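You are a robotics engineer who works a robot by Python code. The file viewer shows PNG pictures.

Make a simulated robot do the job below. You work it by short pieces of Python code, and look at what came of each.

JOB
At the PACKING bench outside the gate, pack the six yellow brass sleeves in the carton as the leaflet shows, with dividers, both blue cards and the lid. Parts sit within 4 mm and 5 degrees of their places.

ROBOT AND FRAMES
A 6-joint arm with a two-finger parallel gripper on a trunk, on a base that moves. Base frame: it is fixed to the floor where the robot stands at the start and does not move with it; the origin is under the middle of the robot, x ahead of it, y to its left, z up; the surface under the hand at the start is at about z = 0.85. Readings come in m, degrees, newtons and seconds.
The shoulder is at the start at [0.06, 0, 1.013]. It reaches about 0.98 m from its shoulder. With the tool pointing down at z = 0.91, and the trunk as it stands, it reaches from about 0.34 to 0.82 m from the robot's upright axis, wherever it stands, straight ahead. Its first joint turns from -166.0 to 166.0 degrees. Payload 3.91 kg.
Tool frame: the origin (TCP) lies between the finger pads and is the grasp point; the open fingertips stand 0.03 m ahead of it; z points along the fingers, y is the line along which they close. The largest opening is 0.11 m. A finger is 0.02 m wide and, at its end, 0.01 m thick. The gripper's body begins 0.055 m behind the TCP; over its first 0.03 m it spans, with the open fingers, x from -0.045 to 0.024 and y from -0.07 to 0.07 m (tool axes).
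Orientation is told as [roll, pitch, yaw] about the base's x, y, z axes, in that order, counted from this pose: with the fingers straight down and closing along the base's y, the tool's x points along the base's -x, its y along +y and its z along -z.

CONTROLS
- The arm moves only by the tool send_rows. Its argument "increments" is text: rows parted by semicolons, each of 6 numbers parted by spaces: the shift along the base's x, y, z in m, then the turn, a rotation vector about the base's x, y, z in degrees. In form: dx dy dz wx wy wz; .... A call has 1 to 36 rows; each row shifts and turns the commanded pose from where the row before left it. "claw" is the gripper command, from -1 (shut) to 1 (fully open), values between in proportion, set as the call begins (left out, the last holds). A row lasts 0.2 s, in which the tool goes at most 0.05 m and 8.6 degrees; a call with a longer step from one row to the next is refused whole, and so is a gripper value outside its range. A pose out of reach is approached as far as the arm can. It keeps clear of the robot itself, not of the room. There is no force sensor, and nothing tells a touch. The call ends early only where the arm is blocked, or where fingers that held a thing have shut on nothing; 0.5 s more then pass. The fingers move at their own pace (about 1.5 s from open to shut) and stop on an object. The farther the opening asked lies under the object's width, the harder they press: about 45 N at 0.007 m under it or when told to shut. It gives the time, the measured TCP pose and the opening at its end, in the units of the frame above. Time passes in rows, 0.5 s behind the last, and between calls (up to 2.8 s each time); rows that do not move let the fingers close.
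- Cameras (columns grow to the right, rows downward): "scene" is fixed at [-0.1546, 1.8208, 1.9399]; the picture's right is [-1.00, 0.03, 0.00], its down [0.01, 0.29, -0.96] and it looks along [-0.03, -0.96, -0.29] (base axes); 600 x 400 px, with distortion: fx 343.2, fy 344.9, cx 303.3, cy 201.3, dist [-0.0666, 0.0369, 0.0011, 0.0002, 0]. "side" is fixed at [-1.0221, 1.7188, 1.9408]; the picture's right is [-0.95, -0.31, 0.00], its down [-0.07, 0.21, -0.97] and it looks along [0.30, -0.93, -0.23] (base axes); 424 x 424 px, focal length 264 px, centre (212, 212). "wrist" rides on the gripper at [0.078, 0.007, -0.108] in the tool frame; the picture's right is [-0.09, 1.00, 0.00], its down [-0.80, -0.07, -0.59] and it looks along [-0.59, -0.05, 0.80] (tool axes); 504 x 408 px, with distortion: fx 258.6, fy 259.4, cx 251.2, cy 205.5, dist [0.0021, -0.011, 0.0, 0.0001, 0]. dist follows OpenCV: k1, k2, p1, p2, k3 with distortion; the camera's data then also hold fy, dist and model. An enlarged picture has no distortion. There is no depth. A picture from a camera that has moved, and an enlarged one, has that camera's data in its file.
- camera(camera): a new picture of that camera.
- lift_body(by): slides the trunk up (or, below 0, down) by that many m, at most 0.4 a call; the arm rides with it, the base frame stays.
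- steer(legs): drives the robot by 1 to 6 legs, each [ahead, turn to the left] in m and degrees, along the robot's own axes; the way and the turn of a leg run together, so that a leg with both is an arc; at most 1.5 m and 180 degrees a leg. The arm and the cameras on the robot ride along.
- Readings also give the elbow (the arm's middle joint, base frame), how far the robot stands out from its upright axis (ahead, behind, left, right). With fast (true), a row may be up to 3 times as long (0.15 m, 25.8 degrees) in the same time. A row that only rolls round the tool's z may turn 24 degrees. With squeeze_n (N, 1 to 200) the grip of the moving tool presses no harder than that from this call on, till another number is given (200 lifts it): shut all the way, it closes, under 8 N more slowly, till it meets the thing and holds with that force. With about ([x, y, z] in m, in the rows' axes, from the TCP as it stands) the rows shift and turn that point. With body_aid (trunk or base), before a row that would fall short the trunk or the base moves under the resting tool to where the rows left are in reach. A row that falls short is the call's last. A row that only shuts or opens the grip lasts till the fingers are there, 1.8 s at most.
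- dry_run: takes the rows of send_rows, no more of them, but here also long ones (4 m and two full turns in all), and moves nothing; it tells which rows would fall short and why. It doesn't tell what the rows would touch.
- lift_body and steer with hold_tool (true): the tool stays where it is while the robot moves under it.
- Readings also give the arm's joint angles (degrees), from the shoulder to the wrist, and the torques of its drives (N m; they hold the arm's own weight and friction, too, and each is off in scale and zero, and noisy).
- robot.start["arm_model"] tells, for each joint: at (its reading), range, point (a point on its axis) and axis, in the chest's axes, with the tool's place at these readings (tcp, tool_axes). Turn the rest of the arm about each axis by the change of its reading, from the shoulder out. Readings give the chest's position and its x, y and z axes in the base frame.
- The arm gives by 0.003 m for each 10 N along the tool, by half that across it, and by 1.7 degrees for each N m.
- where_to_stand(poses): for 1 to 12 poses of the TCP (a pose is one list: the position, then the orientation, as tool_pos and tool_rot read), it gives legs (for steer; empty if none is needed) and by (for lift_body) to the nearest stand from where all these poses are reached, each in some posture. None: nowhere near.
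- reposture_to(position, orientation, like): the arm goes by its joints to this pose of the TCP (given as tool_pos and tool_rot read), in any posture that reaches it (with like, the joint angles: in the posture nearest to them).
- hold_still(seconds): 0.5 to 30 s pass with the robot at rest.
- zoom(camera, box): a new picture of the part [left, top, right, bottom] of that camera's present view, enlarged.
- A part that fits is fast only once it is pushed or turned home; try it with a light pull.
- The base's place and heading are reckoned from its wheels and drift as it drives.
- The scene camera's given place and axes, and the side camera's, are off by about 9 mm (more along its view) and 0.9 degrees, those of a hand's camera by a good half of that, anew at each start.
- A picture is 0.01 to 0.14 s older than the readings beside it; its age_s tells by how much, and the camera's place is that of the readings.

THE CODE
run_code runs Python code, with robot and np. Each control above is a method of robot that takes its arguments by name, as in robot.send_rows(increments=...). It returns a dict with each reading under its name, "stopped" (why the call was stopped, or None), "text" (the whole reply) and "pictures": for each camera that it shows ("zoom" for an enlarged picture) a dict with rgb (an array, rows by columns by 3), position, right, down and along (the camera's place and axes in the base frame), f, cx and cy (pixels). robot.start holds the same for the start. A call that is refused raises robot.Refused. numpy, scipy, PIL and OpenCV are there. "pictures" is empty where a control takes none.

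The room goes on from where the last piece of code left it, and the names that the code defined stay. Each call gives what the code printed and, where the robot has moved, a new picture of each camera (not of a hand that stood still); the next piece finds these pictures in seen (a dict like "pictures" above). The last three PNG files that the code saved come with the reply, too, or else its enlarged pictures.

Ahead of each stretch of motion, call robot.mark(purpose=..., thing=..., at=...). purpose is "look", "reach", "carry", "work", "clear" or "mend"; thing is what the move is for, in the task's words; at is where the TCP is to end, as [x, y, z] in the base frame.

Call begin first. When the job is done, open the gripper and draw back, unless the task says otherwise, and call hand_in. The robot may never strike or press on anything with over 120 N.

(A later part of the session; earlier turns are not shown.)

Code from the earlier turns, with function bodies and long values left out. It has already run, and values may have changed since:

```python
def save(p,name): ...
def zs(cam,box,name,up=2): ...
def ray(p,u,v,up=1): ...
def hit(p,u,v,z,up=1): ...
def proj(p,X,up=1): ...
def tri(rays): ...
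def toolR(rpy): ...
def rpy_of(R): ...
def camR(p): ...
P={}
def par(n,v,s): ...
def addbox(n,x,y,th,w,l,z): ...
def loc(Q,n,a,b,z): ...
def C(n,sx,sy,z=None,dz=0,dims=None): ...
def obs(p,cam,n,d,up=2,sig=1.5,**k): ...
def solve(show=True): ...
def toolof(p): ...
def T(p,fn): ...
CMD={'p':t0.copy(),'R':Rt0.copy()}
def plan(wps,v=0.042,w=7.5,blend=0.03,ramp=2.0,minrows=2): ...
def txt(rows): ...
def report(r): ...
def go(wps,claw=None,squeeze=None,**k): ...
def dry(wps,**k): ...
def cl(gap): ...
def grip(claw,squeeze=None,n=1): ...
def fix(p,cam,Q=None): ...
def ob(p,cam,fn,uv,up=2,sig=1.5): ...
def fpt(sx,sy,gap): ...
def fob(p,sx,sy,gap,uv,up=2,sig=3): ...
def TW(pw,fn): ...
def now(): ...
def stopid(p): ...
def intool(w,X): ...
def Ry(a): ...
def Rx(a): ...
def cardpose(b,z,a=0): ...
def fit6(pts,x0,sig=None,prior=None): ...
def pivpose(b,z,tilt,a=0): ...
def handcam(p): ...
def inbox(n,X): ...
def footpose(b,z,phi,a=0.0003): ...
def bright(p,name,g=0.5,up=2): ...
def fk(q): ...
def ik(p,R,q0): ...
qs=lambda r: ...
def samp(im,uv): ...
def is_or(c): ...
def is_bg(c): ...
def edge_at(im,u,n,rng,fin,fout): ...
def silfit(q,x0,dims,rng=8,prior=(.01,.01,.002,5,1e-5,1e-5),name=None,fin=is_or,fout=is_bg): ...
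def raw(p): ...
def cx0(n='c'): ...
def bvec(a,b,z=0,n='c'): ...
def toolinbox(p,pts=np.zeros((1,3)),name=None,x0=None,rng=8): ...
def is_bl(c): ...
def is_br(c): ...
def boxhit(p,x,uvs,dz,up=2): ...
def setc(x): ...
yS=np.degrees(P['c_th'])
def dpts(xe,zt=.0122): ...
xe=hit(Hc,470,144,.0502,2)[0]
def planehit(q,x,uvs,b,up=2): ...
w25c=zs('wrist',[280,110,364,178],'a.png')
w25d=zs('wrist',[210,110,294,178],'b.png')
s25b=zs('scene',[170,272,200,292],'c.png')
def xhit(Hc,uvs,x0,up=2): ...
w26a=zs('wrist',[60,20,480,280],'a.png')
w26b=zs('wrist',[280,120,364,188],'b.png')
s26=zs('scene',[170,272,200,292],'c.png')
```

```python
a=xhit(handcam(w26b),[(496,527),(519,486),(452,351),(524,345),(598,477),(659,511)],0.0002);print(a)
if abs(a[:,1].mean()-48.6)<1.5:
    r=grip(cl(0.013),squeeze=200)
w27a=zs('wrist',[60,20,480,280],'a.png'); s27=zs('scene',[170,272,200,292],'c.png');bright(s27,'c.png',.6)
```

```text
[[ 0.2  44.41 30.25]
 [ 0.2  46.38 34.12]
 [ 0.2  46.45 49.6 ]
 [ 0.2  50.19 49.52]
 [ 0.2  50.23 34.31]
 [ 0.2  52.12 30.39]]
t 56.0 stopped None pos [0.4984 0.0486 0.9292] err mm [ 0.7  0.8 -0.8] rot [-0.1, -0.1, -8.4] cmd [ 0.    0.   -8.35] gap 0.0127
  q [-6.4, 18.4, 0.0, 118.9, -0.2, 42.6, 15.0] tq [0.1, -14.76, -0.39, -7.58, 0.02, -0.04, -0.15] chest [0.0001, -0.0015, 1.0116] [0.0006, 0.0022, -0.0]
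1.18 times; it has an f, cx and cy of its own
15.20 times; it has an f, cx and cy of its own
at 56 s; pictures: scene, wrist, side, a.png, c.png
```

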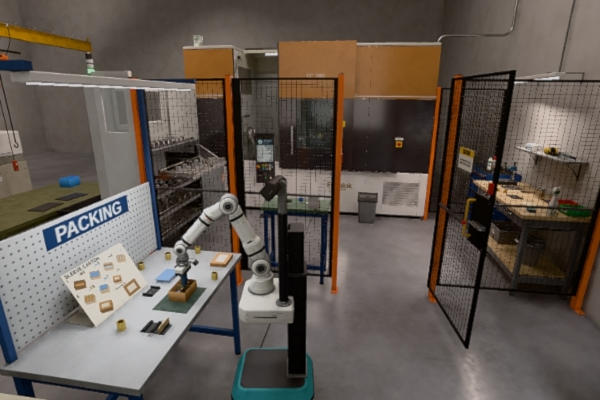

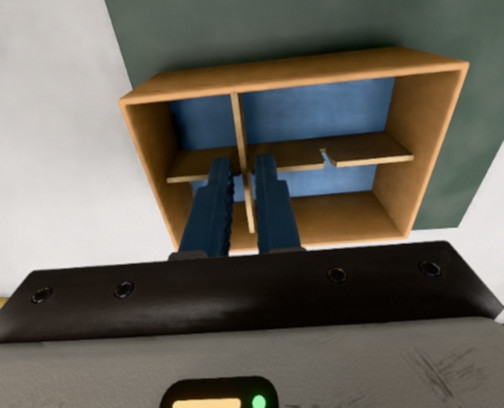

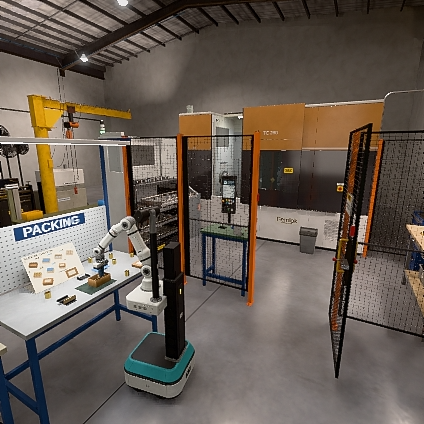

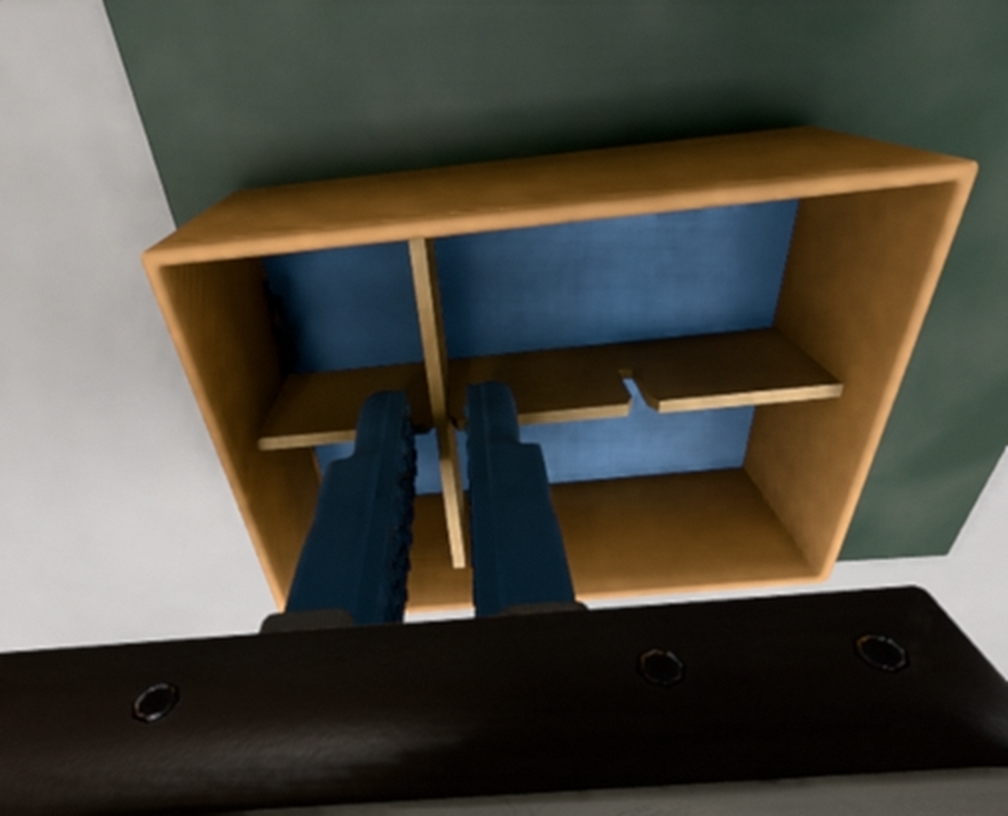

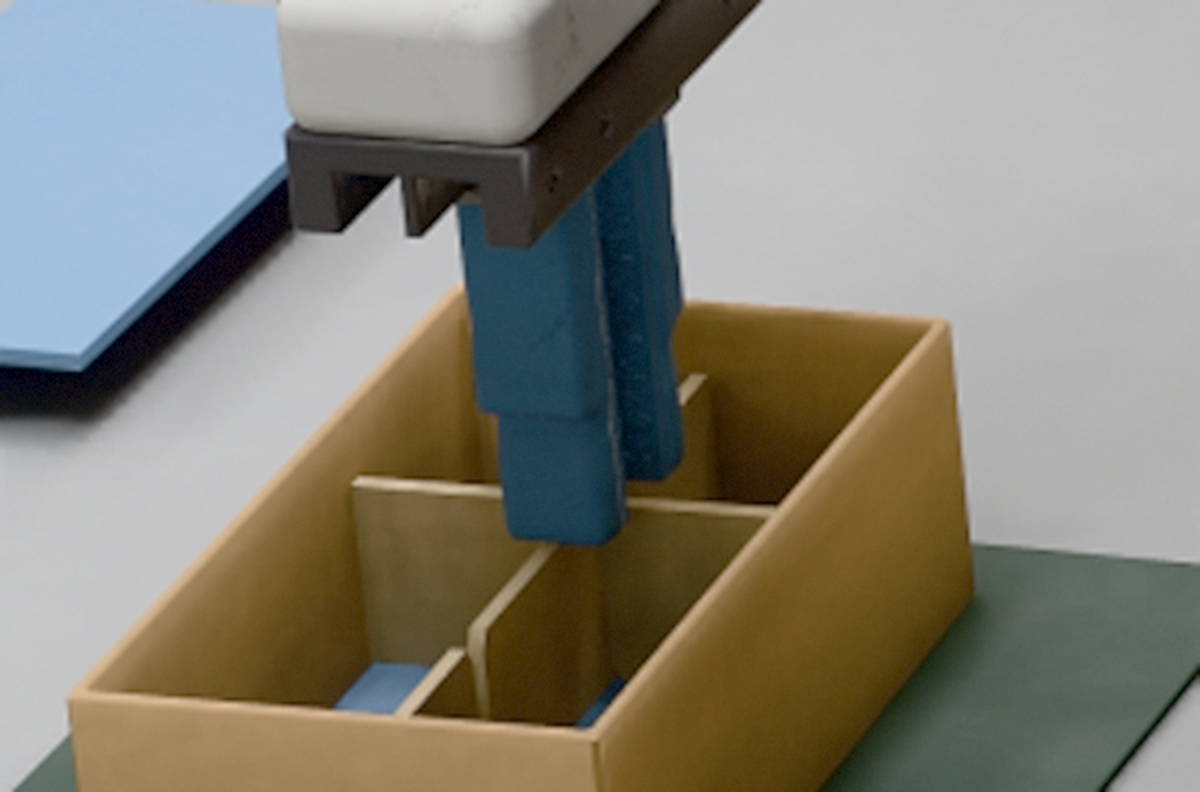

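```python
g=loc(P,'D2',0,0,0.911)+[-.0014,.0008,0]
robot.mark(purpose='reach',thing='second short divider',at=g.tolist())
p0=CMD['p'].copy()
r=go([(p0+[0,0,.04],None),(g+[0,0,.05],[0,0,79.9]),(g,None)],claw=cl(.022),v=0.04,blend=0.018,ramp=2.5)
w28a=zs('wrist',[140,0,440,260],'a.png'); s28=zs('scene',[170,272,200,292],'c.png');bright(s28,'c.png',.6)
```

```text
t 60.0 stopped None pos [0.5014 0.3826 0.9104] err mm [ 0.9 -0.6 -0.6] rot [0.2, -0.2, 79.8] cmd [ 0.   0.  79.9] gap 0.0215
  q [-40.8, 36.5, 0.0, 91.2, 0.3, 52.3, -39.2] tq [-0.23, -22.04, -0.35, -8.2, -0.01, -0.09, -0.09] chest [0.0001, -0.0014, 1.0116] [0.0006, 0.0022, -0.0]
1.56 times; it has an f, cx and cy of its own
15.20 times; it has an f, cx and cy of its own
at 60 s; pictures: scene, wrist, side, a.png, c.png
```

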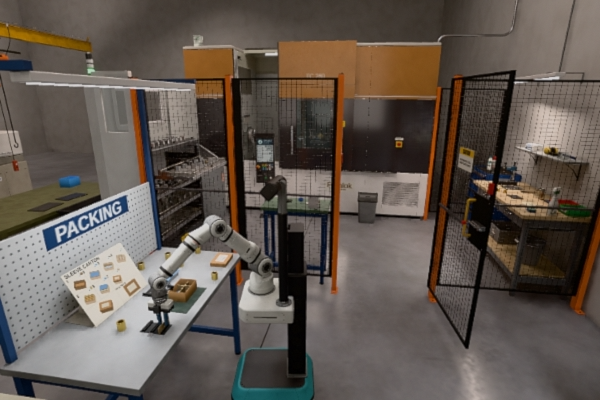

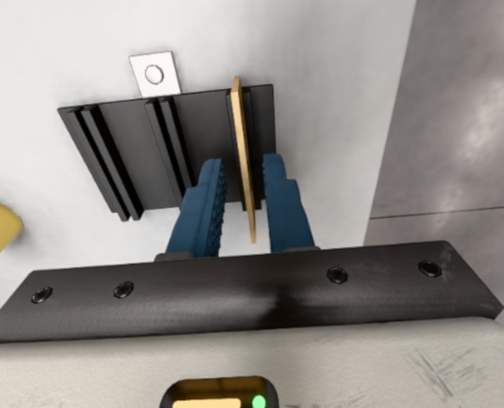

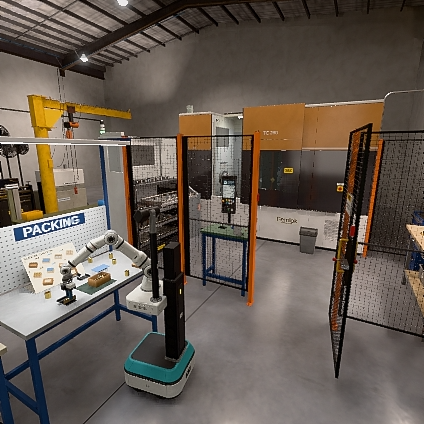

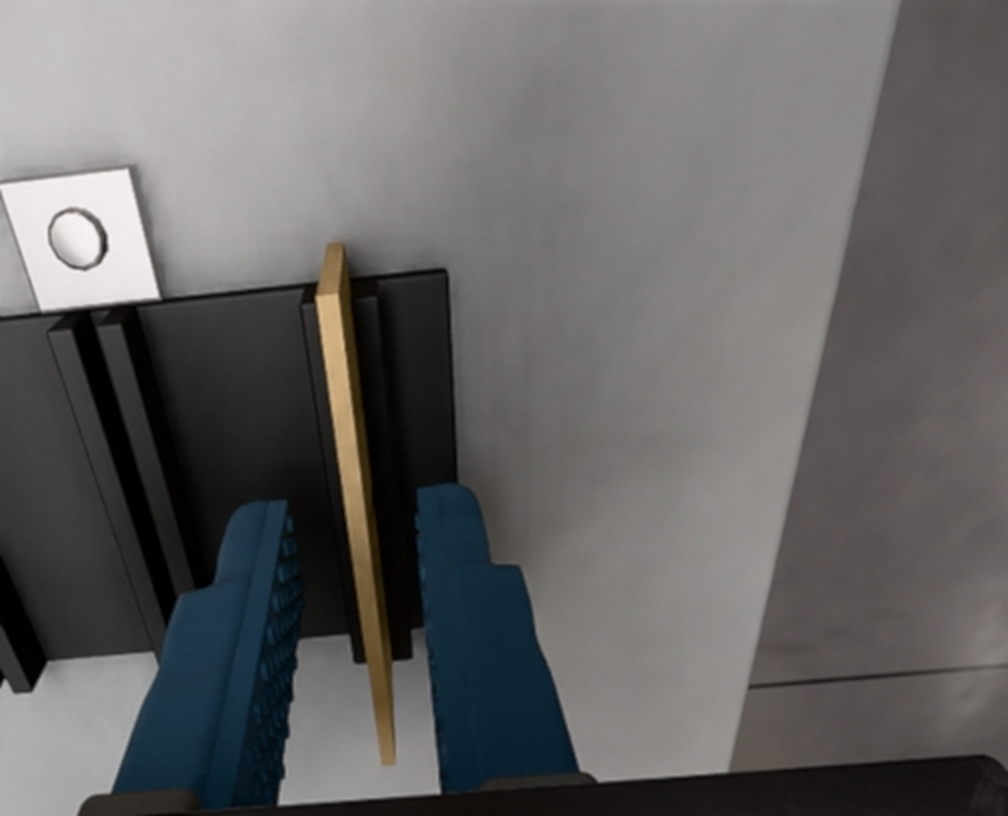

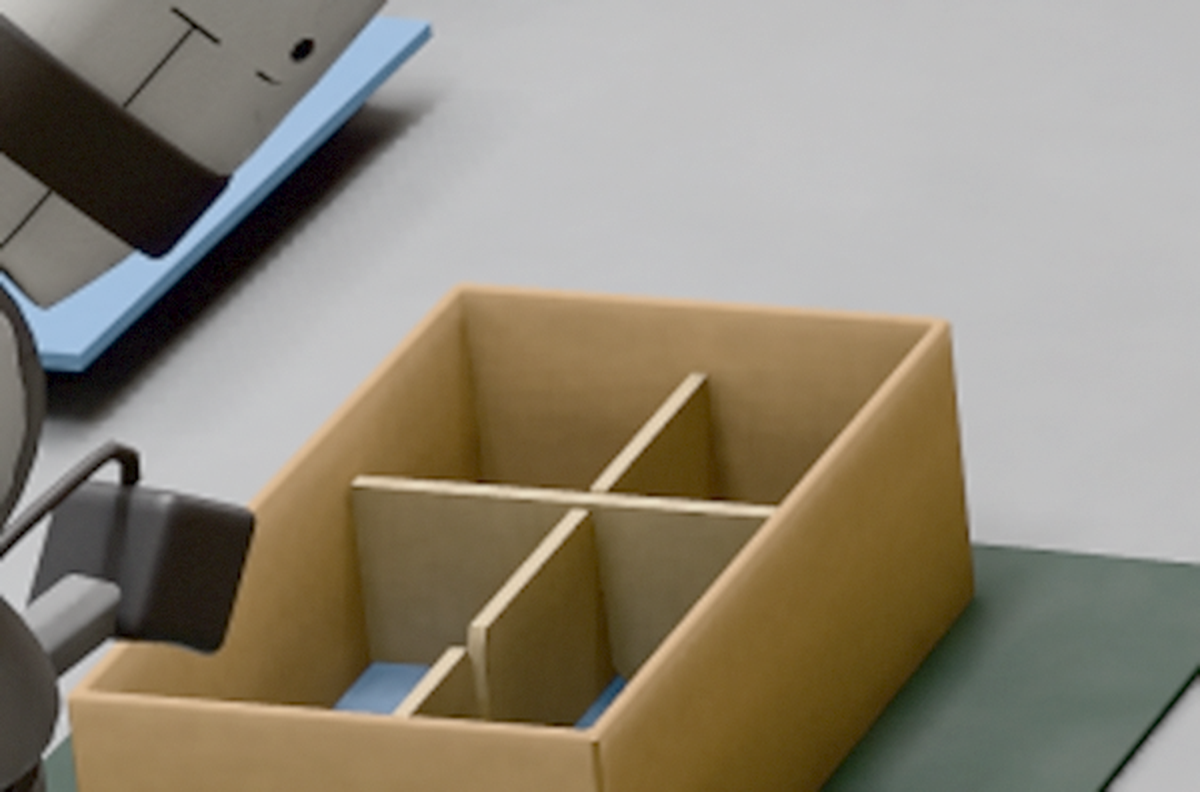

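```python
Hc=handcam(w28a)
for z in (.017,.018,.019): 
    a,b=[hit(Hc,u,v,z,2) for u,v in[(327,294),(389,765)]]; print(z,a,b,a[0]-b[0],hit(Hc,336,243,z+.038,2))
r=go([(CMD['p']+bvec(-.0005,.0002,0,'D1'),None)],claw=-1,squeeze=40,minrows=2,ramp=1)
if r['finger_gap']>0.004: r=grip(-1)
assert r['finger_gap']<0.004
robot.mark(purpose='carry',thing='second short divider',at=loc(P,'c',0,.0243,0.929).tolist())
p0=CMD['p'].copy()
r=go([(p0+[0,0,0.03],None),(p0+[0,0,0.085],None),(loc(P,'c',-.0015,.0245,0.997),[0,0,yS]),(loc(P,'c',-.0015,.0245,0.975),None)],v=0.035,blend=0.025,ramp=3)
w29a=zs('wrist',[30,20,430,280],'a.png'); w29b=zs('wrist',[190,50,300,165],'b.png'); s29=zs('scene',[160,262,210,302],'c.png')
o,x=toolinbox(w29a)
```

```text
0.017 [0.0463 0.0011 0.017 ] [-0.0456  0.0014  0.017 ] 0.09195359076741344 [0.046  0.0009 0.055 ]
0.018 [0.0461 0.001  0.018 ] [-0.0466  0.0013  0.018 ] 0.09272649265508619 [0.0458 0.0009 0.056 ]
0.019 [0.0459 0.0009 0.019 ] [-0.0476  0.0013  0.019 ] 0.09349939454275893 [0.0457 0.0008 0.057 ]
t 61.3 stopped None pos [0.501  0.3834 0.9107] err mm [ 1.  -0.1 -0.3] rot [0.0, -0.2, 79.9] cmd [ 0.   0.  79.9] gap 0.0016
  q [-41.0, 36.6, 0.0, 91.1, 0.2, 52.3, -39.0] tq [-0.41, -21.77, -0.17, -8.04, -0.05, -0.08, -0.06] chest [0.0001, -0.0015, 1.0116] [0.0006, 0.0022, -0.0]
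t 65.4 stopped None pos [0.5059 0.098  0.9755] err mm [-0.4  2.   0.5] rot [0.0, 0.0, -8.2] cmd [ 0.    0.   -8.35] gap 0.0016
  q [-12.3, 16.1, 0.0, 113.5, 0.0, 50.4, 20.6] tq [-0.14, -15.21, -0.26, -8.41, 0.04, 0.02, -0.15] chest [-0.0, -0.0014, 1.0116] [0.0006, 0.0022, -0.0]
1.24 times; it has an f, cx and cy of its own
3.56 times; it has an f, cx and cy of its own
9.68 times; it has an f, cx and cy of its own
sil [ 0.5036  0.0719  0.9132 -8.2507  0.     -0.    ] n 189 med 0.15 [(0, 4), (1, 0), (2, 1), (3, 2), (4, 7), (7, 3)]
yaw rel [-0.03  0.09 -0.06] in box mm (z from rim) [[-0.67 24.77 61.04]]
at 65 s; pictures: scene, wrist, side, a.png, b.png, c.png
```

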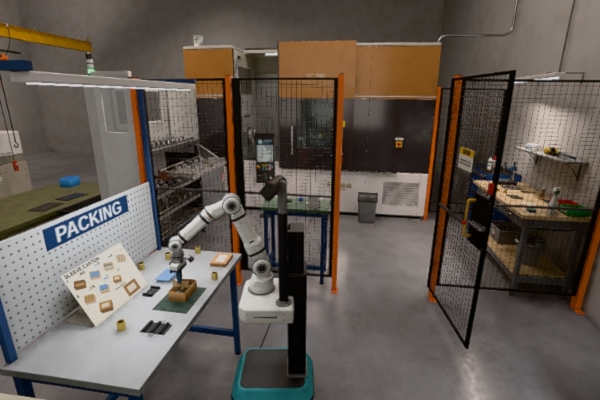

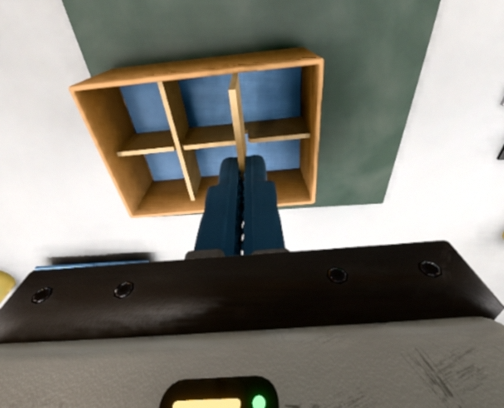

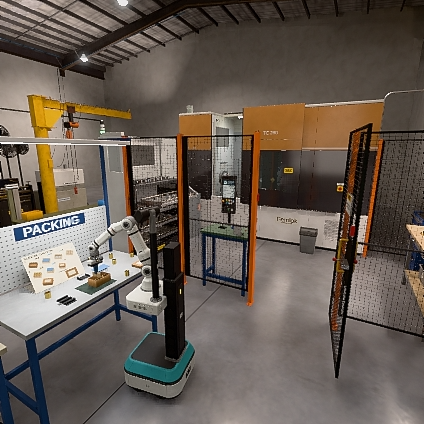

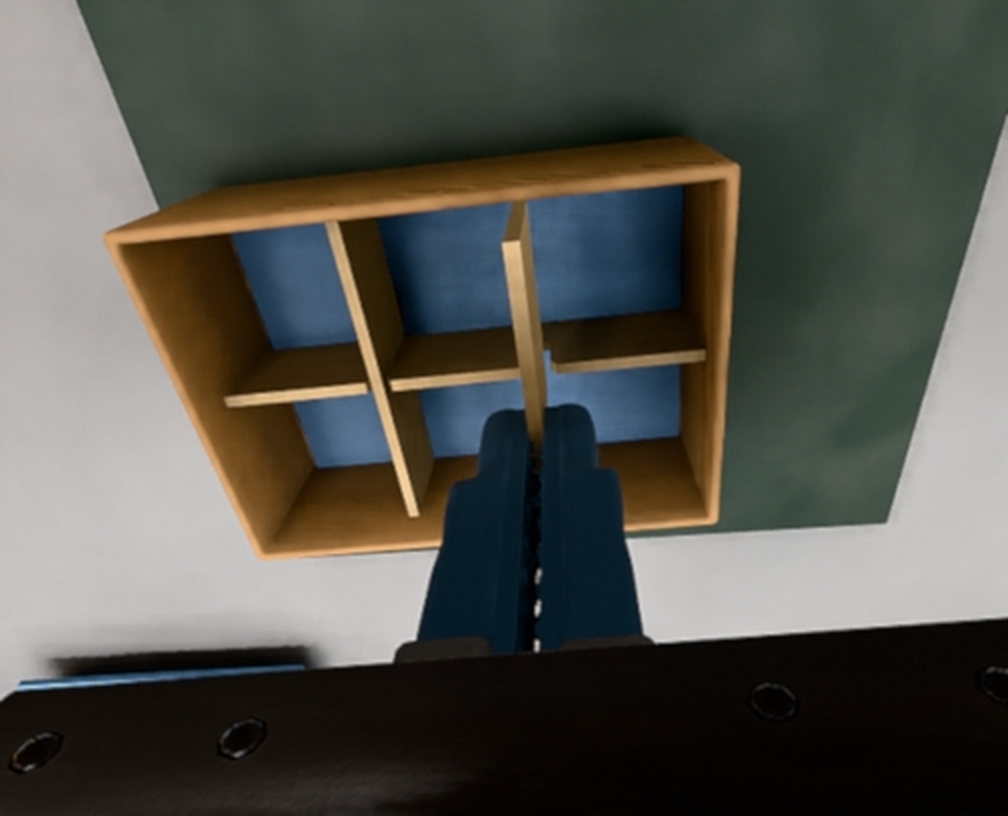

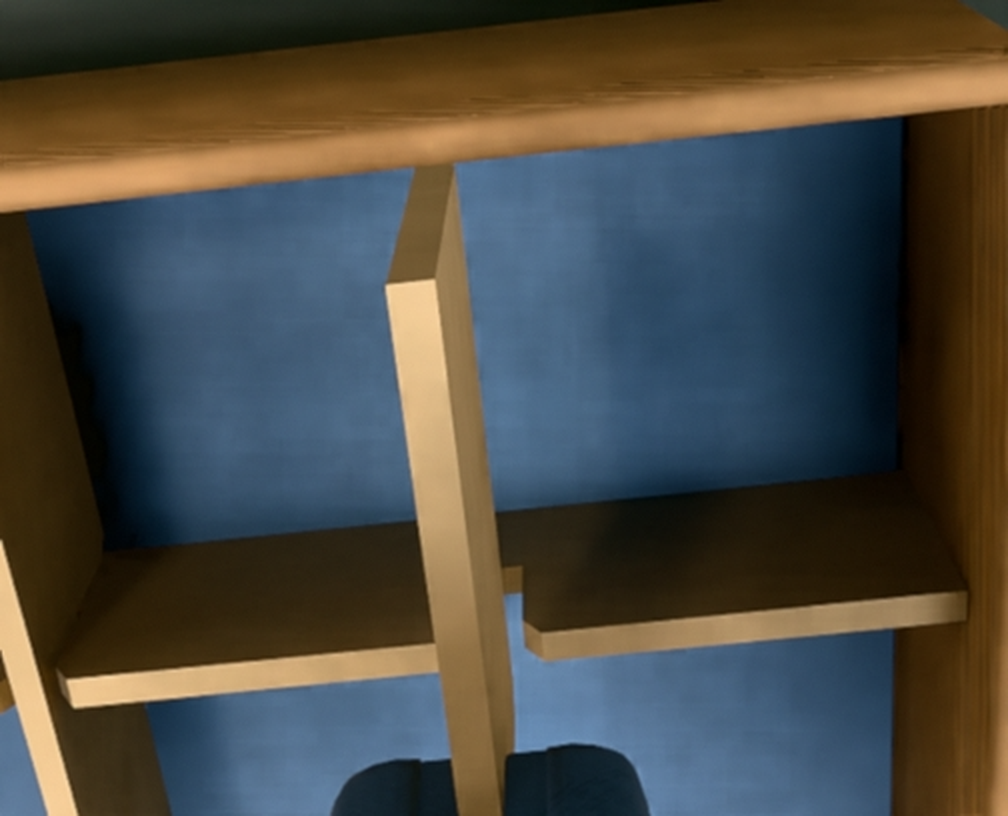

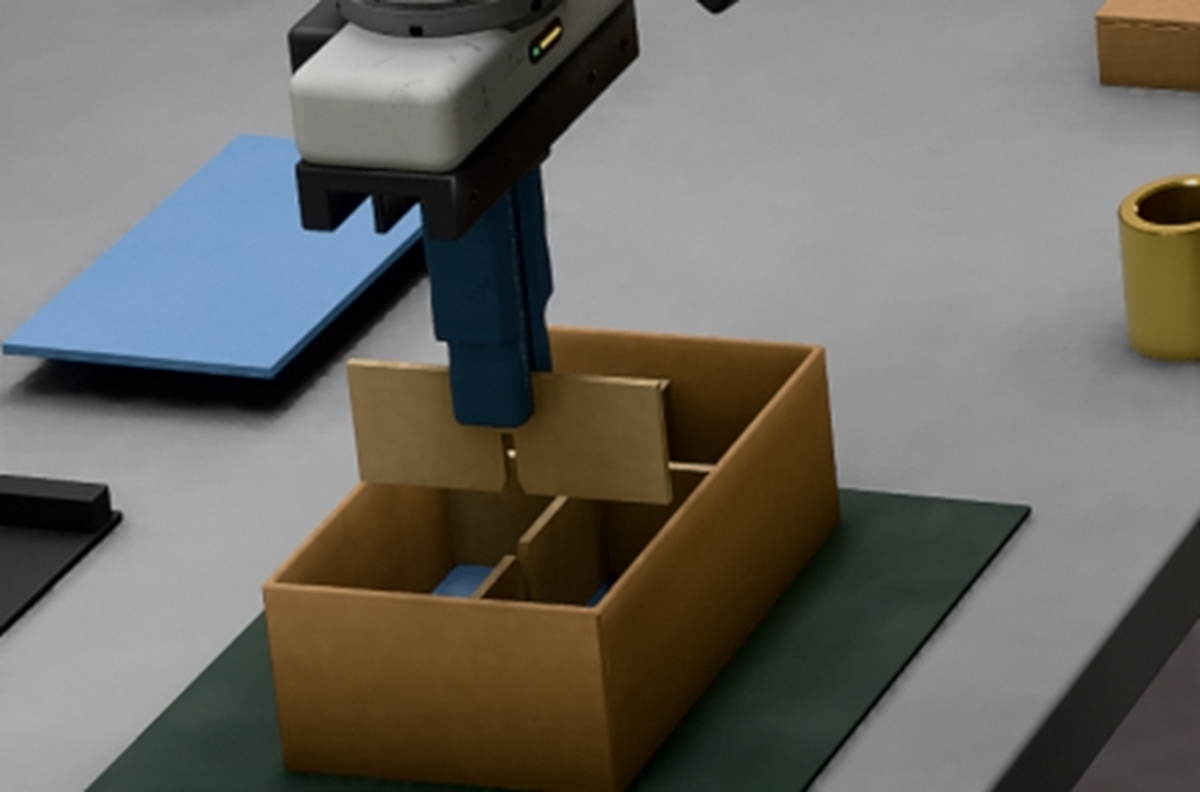

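```python
Hc=handcam(w29b)
for z in (.0175,.0185,.0195): print(z,hit(Hc,410,282,z,2),hit(Hc,436,163,z+.038,2))
xe2=hit(Hc,410,282,.0185,2)[0]
o,x=toolinbox(w29a,dpts(xe2,.0185))
print(boxhit(w29b,x,[(200,191),(700,137)],-.0003))
print(boxhit(w29b,x,[(66,679),(72,708),(541,631),(544,661),(966,591),(966,621)],-.015),boxhit(w29b,x,[(523,566)],-.034))
w29c=zs('wrist',[190,40,274,108],'b.png')
```

```text
0.0175 [0.0472 0.0001 0.0175] [0.0473 0.0002 0.0555]
0.0185 [0.047  0.0001 0.0185] [0.0471 0.0001 0.0565]
0.0195 [ 0.0468 -0.      0.0195] [0.047  0.0001 0.0575]
sil [ 0.5036  0.0719  0.9132 -8.2507  0.     -0.    ] n 189 med 0.15 [(0, 4), (1, 0), (2, 1), (3, 2), (4, 7), (7, 3)]
yaw rel [-0.03  0.09 -0.06] in box mm (z from rim) [[ -1.25  24.74   4.54]
 [-47.75  24.79   4.62]
 [ 45.25  24.68   4.47]]
[[-46.95   5.39]
 [-46.89  45.78]]
[[ -1.01 -20.5 ]
 [  2.18 -20.69]
 [ -1.25  28.56]
 [  1.98  28.55]
 [ -1.15  71.32]
 [  2.01  71.44]] [[-1.15 26.66]]
6.00 times; it has an f, cx and cy of its own
at 65 s; pictures: b.png
```

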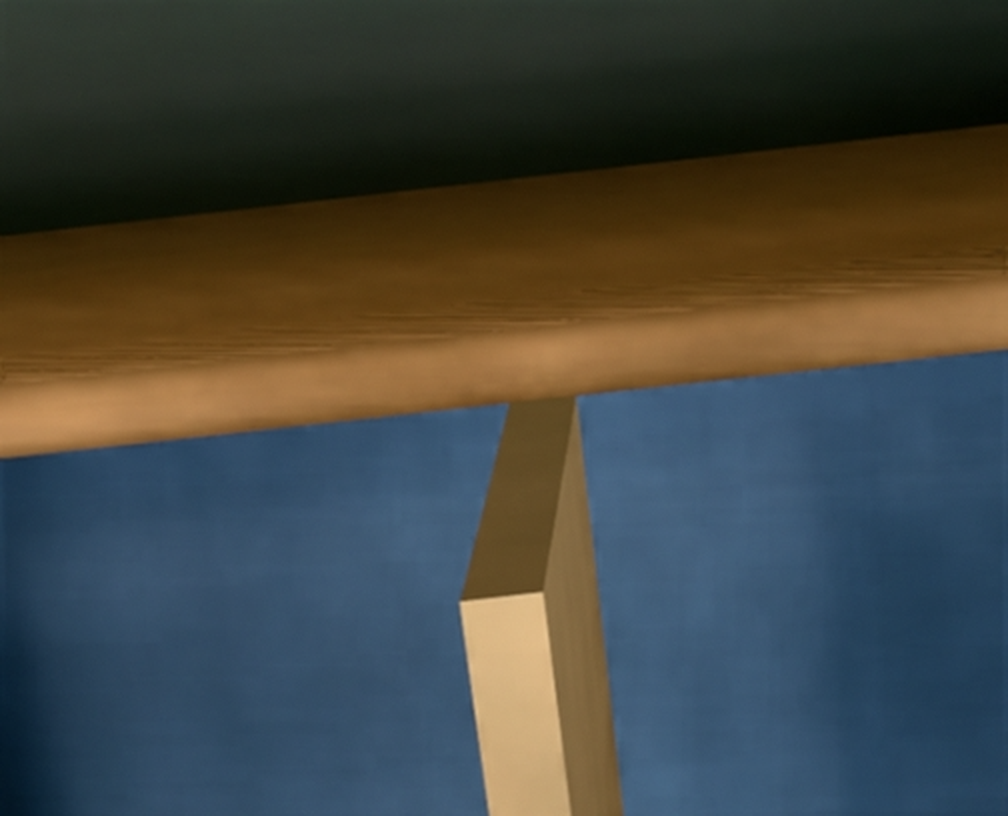

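```python
r=go([(CMD['p']+bvec(.0008,0,-.003),None)],v=0.01,minrows=2,ramp=1)
w30a=zs('wrist',[30,20,430,280],'a.png'); w30c=zs('wrist',[190,40,274,108],'b.png')
o,x=toolinbox(w30a,dpts(xe2,.0185))
```

```text
t 66.1 stopped None pos [0.5085 0.0975 0.9709] err mm [ 1.4  1.7 -1.1] rot [0.0, 0.0, -8.2] cmd [ 0.    0.   -8.35] gap 0.0016
  q [-12.2, 16.6, 0.0, 113.6, 0.0, 49.9, 20.4] tq [0.02, -14.98, -0.26, -8.6, -0.07, -0.06, -0.08] chest [0.0003, -0.0014, 1.0116] [0.0006, 0.0022, -0.0]
1.24 times; it has an f, cx and cy of its own
6.00 times; it has an f, cx and cy of its own
sil [ 0.5035  0.071   0.9135 -8.2214  0.     -0.    ] n 190 med 0.14 [(0, 4), (1, 0), (2, 1), (3, 2), (4, 7), (7, 3)]
yaw rel [ 0.04  0.09 -0.01] in box mm (z from rim) [[  0.15  23.9    0.62]
 [-46.35  23.91   0.69]
 [ 46.65  23.89   0.55]]
at 66 s; pictures: scene, wrist, side, a.png, b.png
```

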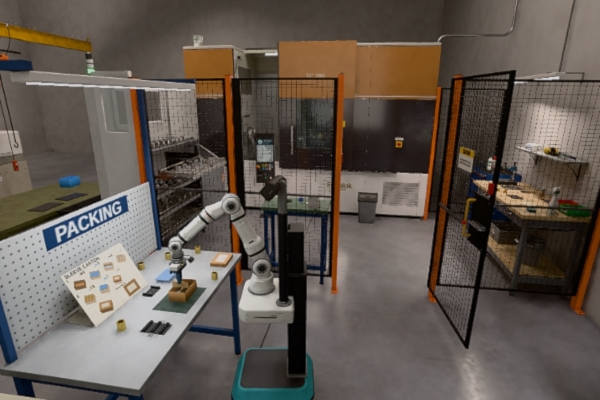

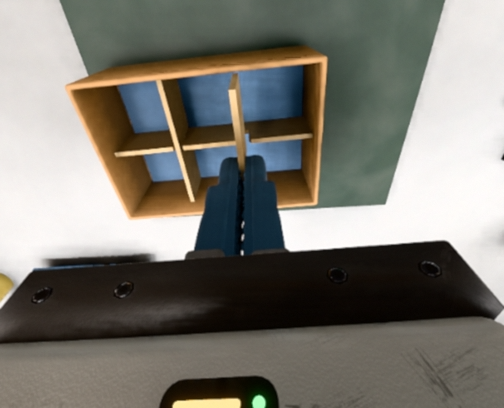

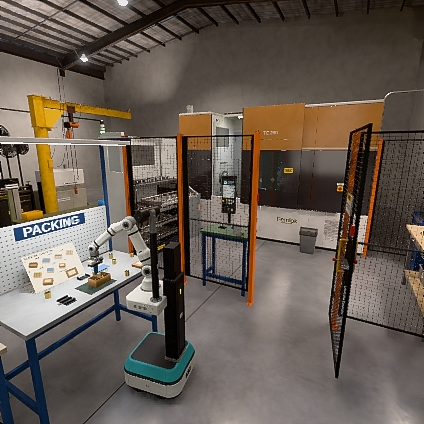

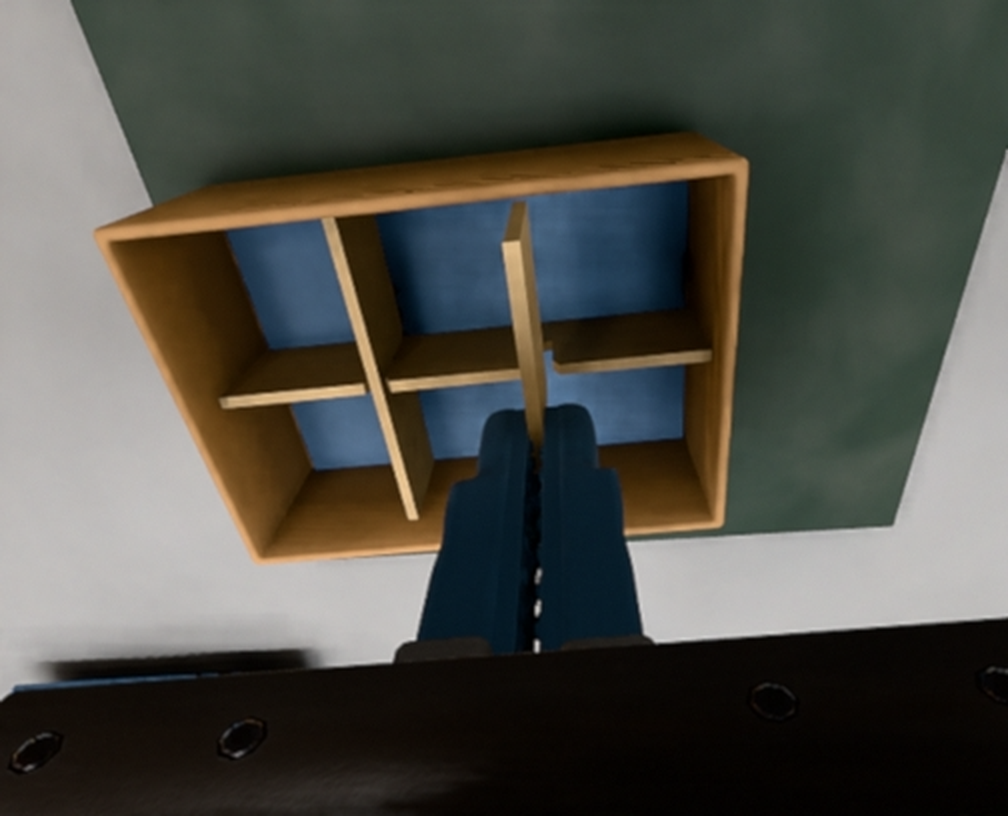

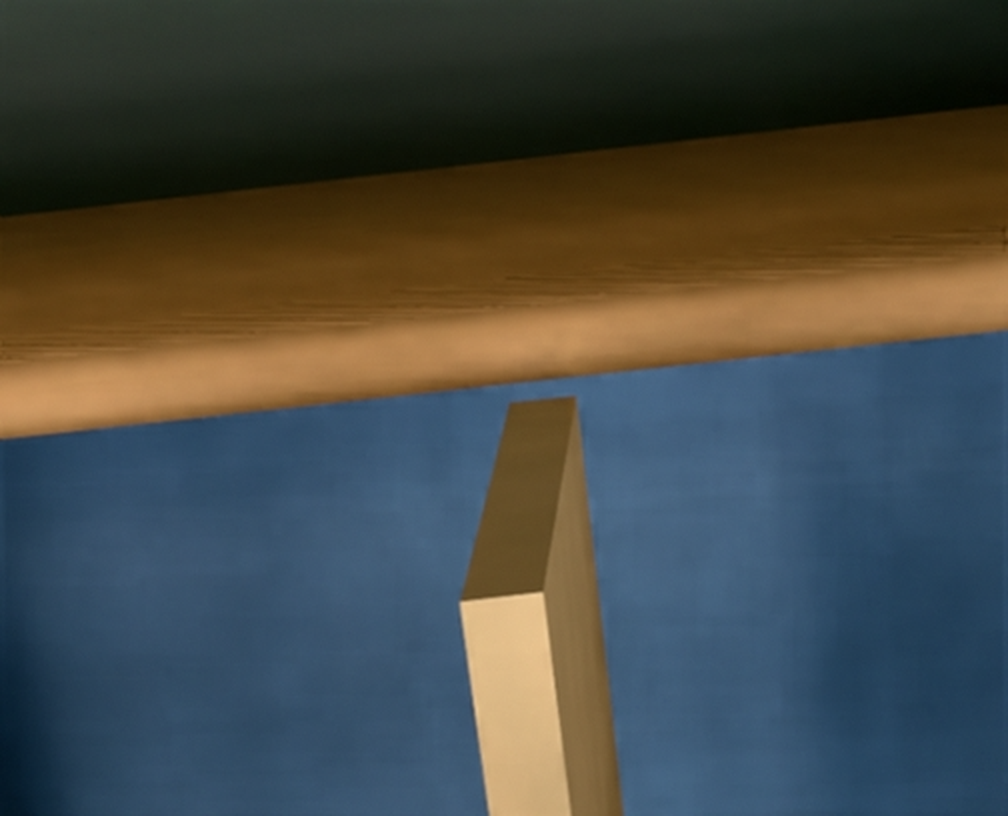

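```python
r=go([(CMD['p']+bvec(-.0002,.0002,-.002),None),(CMD['p']+bvec(-.0005,.0004,-.013),None)],v=0.006,minrows=3,ramp=1.5,blend=.001)
w31a=zs('wrist',[20,20,430,280],'a.png'); w31b=zs('wrist',[190,110,274,178],'b.png'); s31=zs('scene',[165,275,195,297],'c.png');bright(s31,'c.png',.6)
o,x=toolinbox(w31a,dpts(xe2,.0185))
```

```text
t 67.0 stopped None pos [0.5072 0.0972 0.9579] err mm [ 0.6  0.9 -1.1] rot [0.0, 0.2, -8.1] cmd [ 0.    0.   -8.35] gap 0.0016
  q [-12.3, 17.5, 0.0, 114.3, 0.0, 48.2, 20.5] tq [0.39, -15.4, -0.21, -8.26, 0.08, -0.05, -0.13] chest [0.0003, -0.0015, 1.0116] [0.0006, 0.0022, -0.0]
1.21 times; it has an f, cx and cy of its own
6.00 times; it has an f, cx and cy of its own
15.20 times; it has an f, cx and cy of its own
sil [ 0.5033  0.0722  0.9137 -7.9961  0.     -0.    ] n 186 med 0.13 [(0, 4), (1, 0), (2, 1), (3, 2), (4, 7), (7, 3)]
yaw rel [ 0.01  0.11 -0.26] in box mm (z from rim) [[  0.29  24.12 -10.88]
 [-46.2   24.33 -10.79]
 [ 46.79  23.91 -10.96]]
at 67 s; pictures: scene, wrist, side, a.png, b.png, c.png
```

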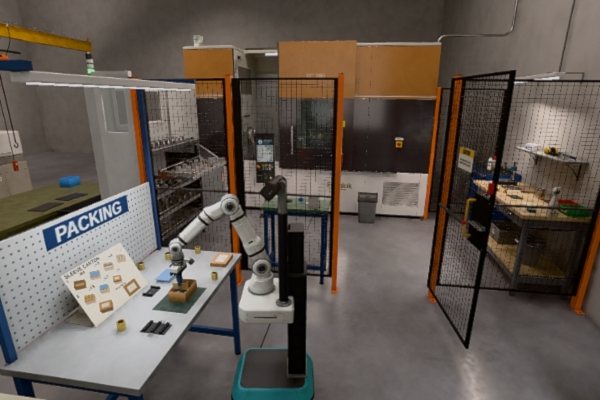

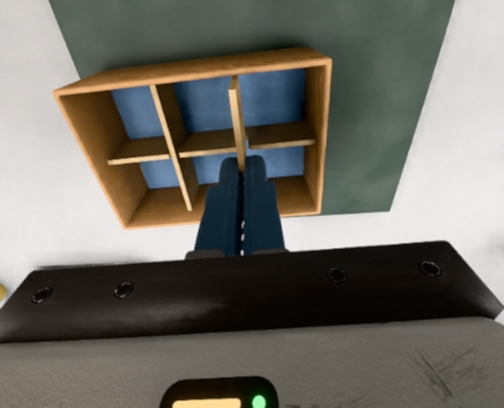

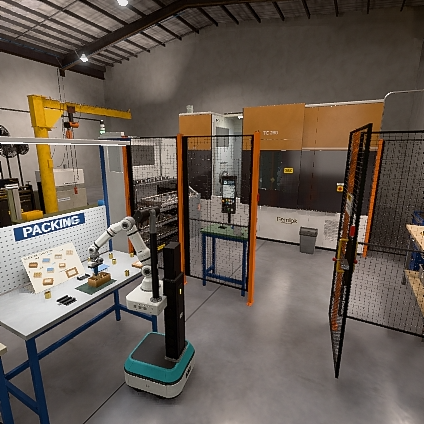

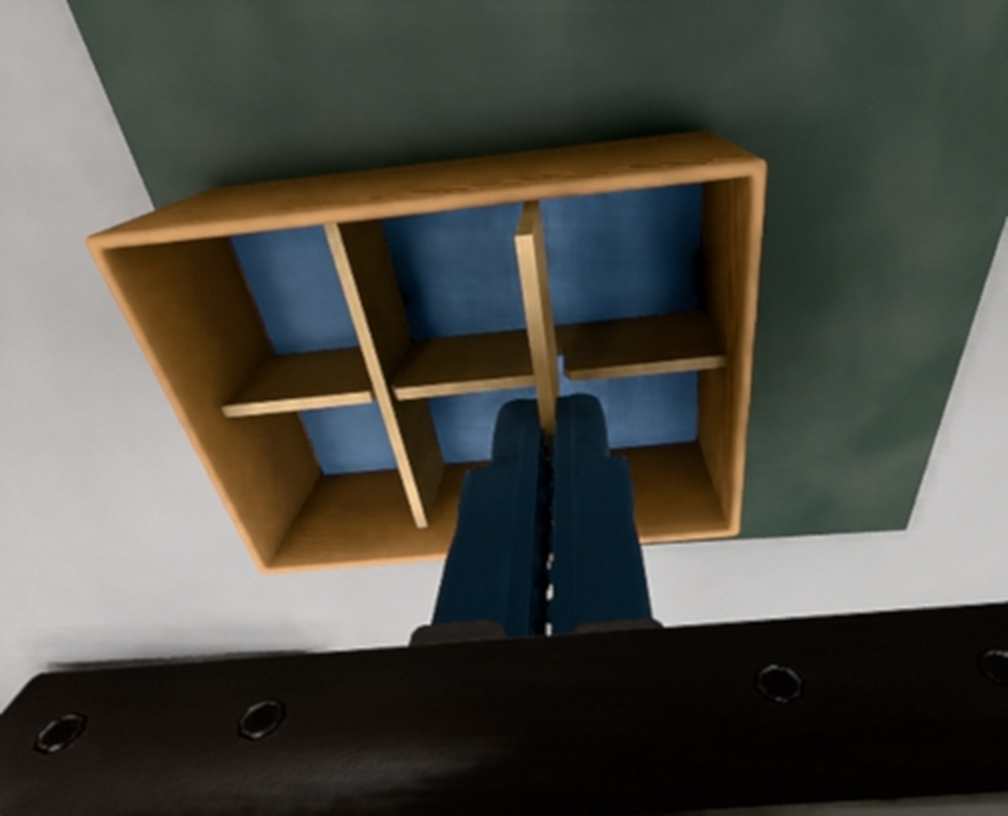

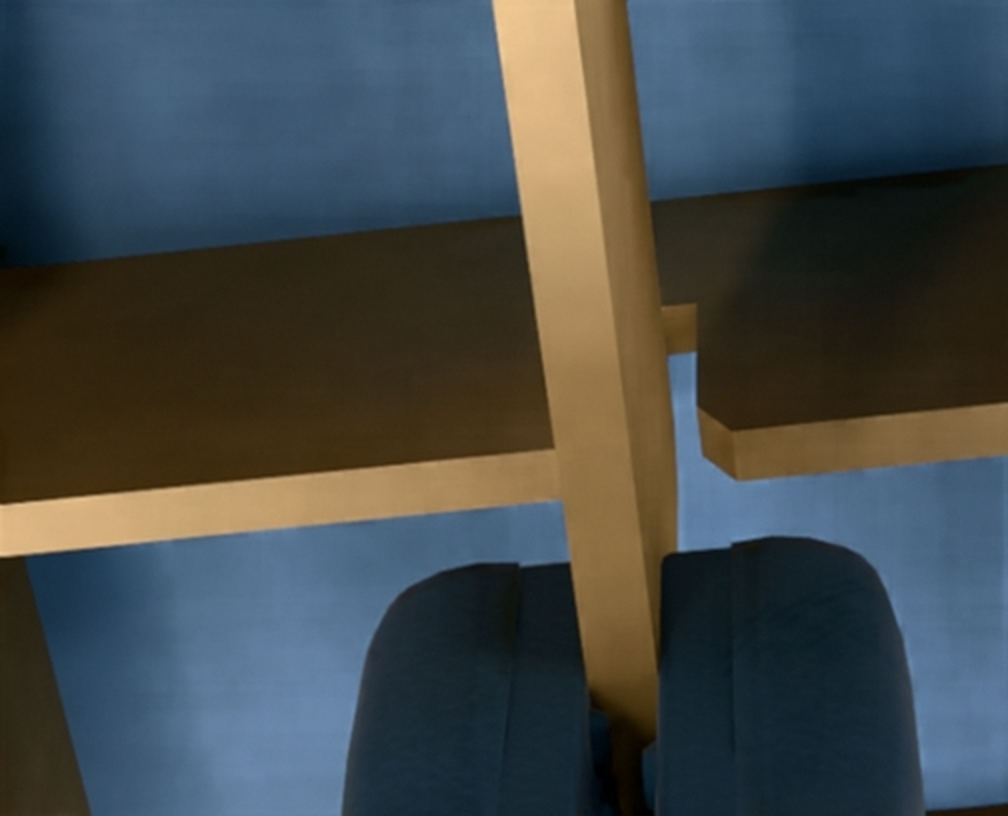

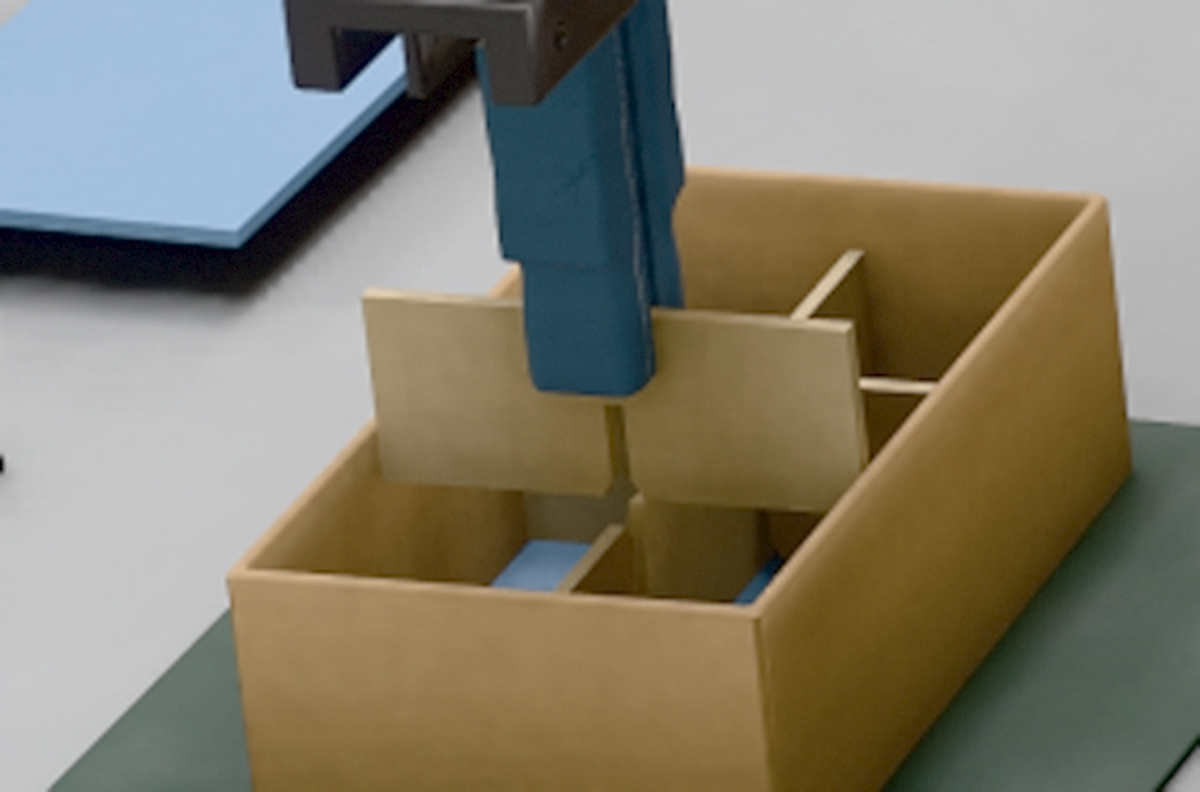

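```python
a=xhit(handcam(w31b),[(734,431),(699,405),(696,303)],0.0006);print(a)
dy=(a[1,1]-1.9-0.1)/1000*0.7
r=go([(CMD['p']+bvec(-.0002,dy,-.005),None),(CMD['p']+bvec(-.0005,dy,-.0293),None)],v=0.006,ramp=1.5,blend=.002)
w32a=zs('wrist',[0,20,420,280],'a.png'); s32=zs('scene',[165,275,195,297],'c.png');bright(s32,'c.png',.6)
o,x=toolinbox(w32a,dpts(xe2,.0185))
```

```text
[[ 0.6   4.48 63.22]
 [ 0.6   2.48 67.3 ]
 [ 0.6   2.29 82.84]]
t 68.8 stopped None pos [0.5052 0.0987 0.93  ] err mm [-1.   2.   0.3] rot [0.0, 0.1, -8.1] cmd [ 0.    0.   -8.35] gap 0.0016
  q [-12.3, 20.0, 0.0, 116.2, 0.0, 43.9, 20.5] tq [-0.28, -15.53, -0.22, -7.52, -0.05, -0.1, -0.08] chest [0.0001, -0.0014, 1.0116] [0.0006, 0.0022, -0.0]
1.18 times; it has an f, cx and cy of its own
15.20 times; it has an f, cx and cy of its own
sil [ 0.5022  0.0729  0.9131 -7.5661 -0.      0.    ] n 189 med 0.18 [(0, 4), (1, 0), (2, 1), (3, 2), (4, 7), (7, 3)]
yaw rel [-0.02  0.14 -0.7 ] in box mm (z from rim) [[ -0.34  23.62 -39.71]
 [-46.83  24.18 -39.6 ]
 [ 46.16  23.05 -39.83]]
at 69 s; pictures: scene, wrist, side, a.png, c.png
```

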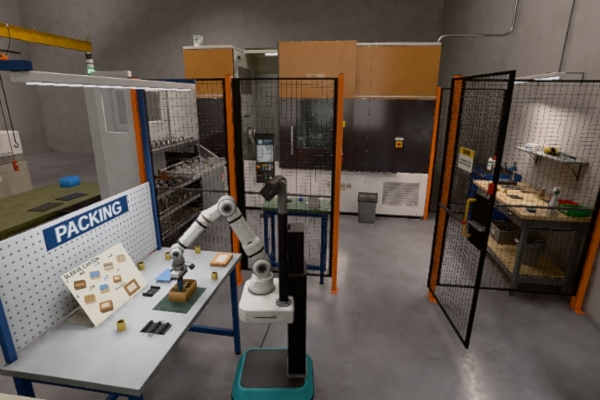

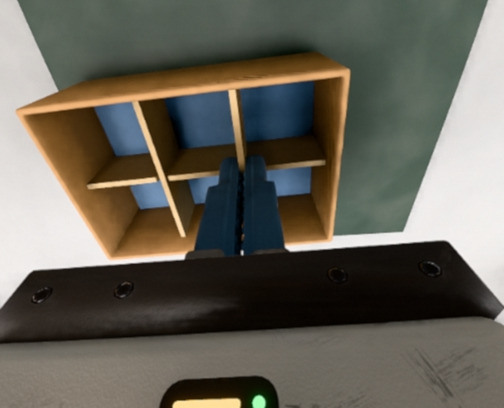

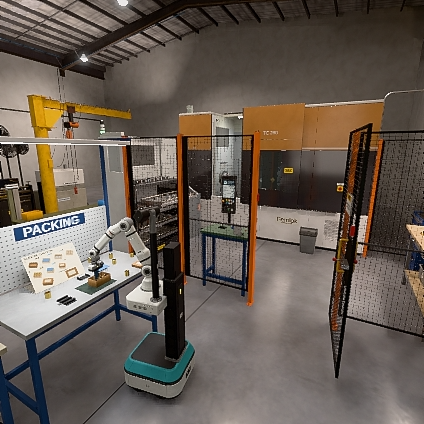

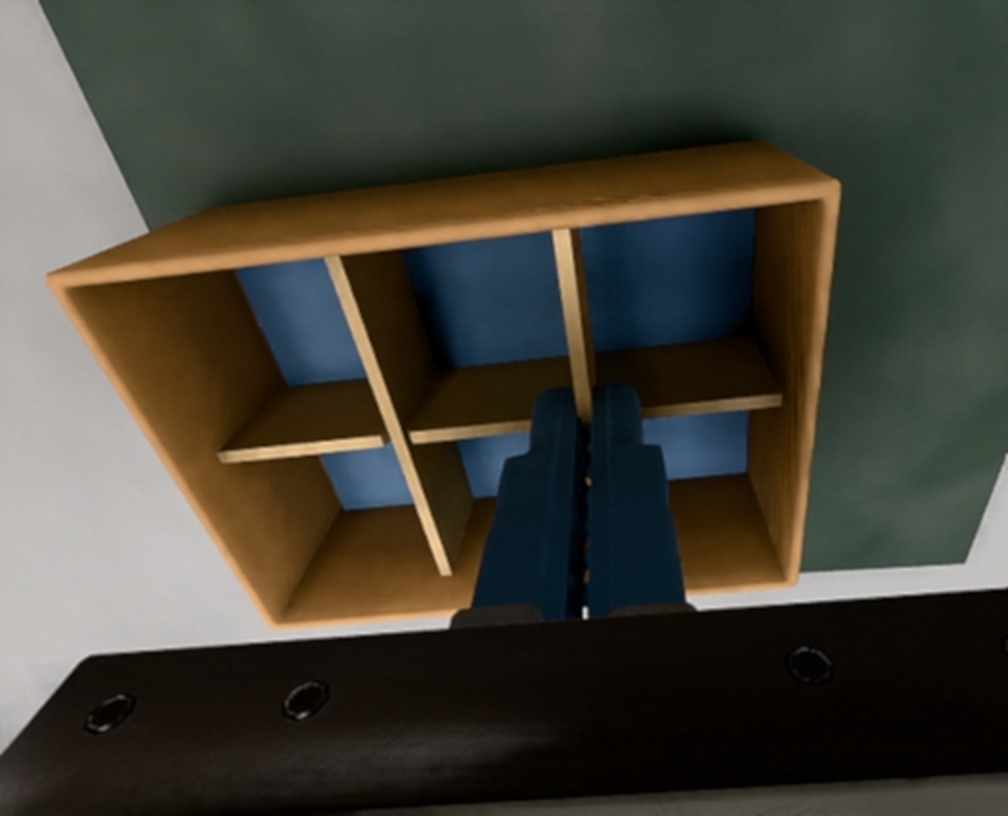

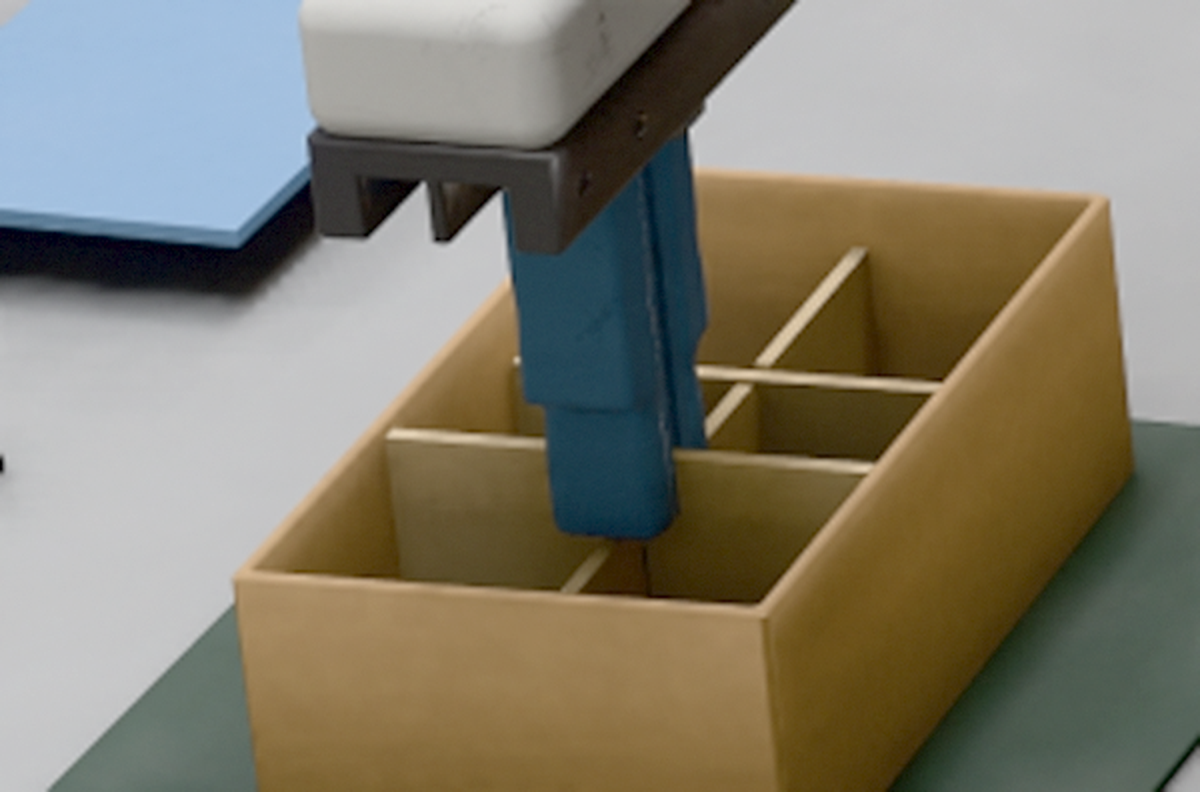

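```python
r=grip(cl(0.013),squeeze=200)
w33a=zs('wrist',[0,20,420,280],'a.png'); s33=zs('scene',[165,275,195,297],'c.png');bright(s33,'c.png',.6)
```

```text
t 69.6 stopped None pos [0.5068 0.0968 0.93  ] err mm [0.6 0.1 0.3] rot [0.0, 0.2, -8.1] cmd [ 0.    0.   -8.35] gap 0.0126
  q [-12.3, 20.2, 0.0, 116.0, 0.0, 43.9, 20.5] tq [-0.09, -15.87, -0.31, -7.62, 0.02, -0.05, -0.11] chest [0.0002, -0.0015, 1.0116] [0.0006, 0.0022, -0.0]
1.18 times; it has an f, cx and cy of its own
15.20 times; it has an f, cx and cy of its own
at 70 s; pictures: scene, wrist, side, a.png, c.png
```

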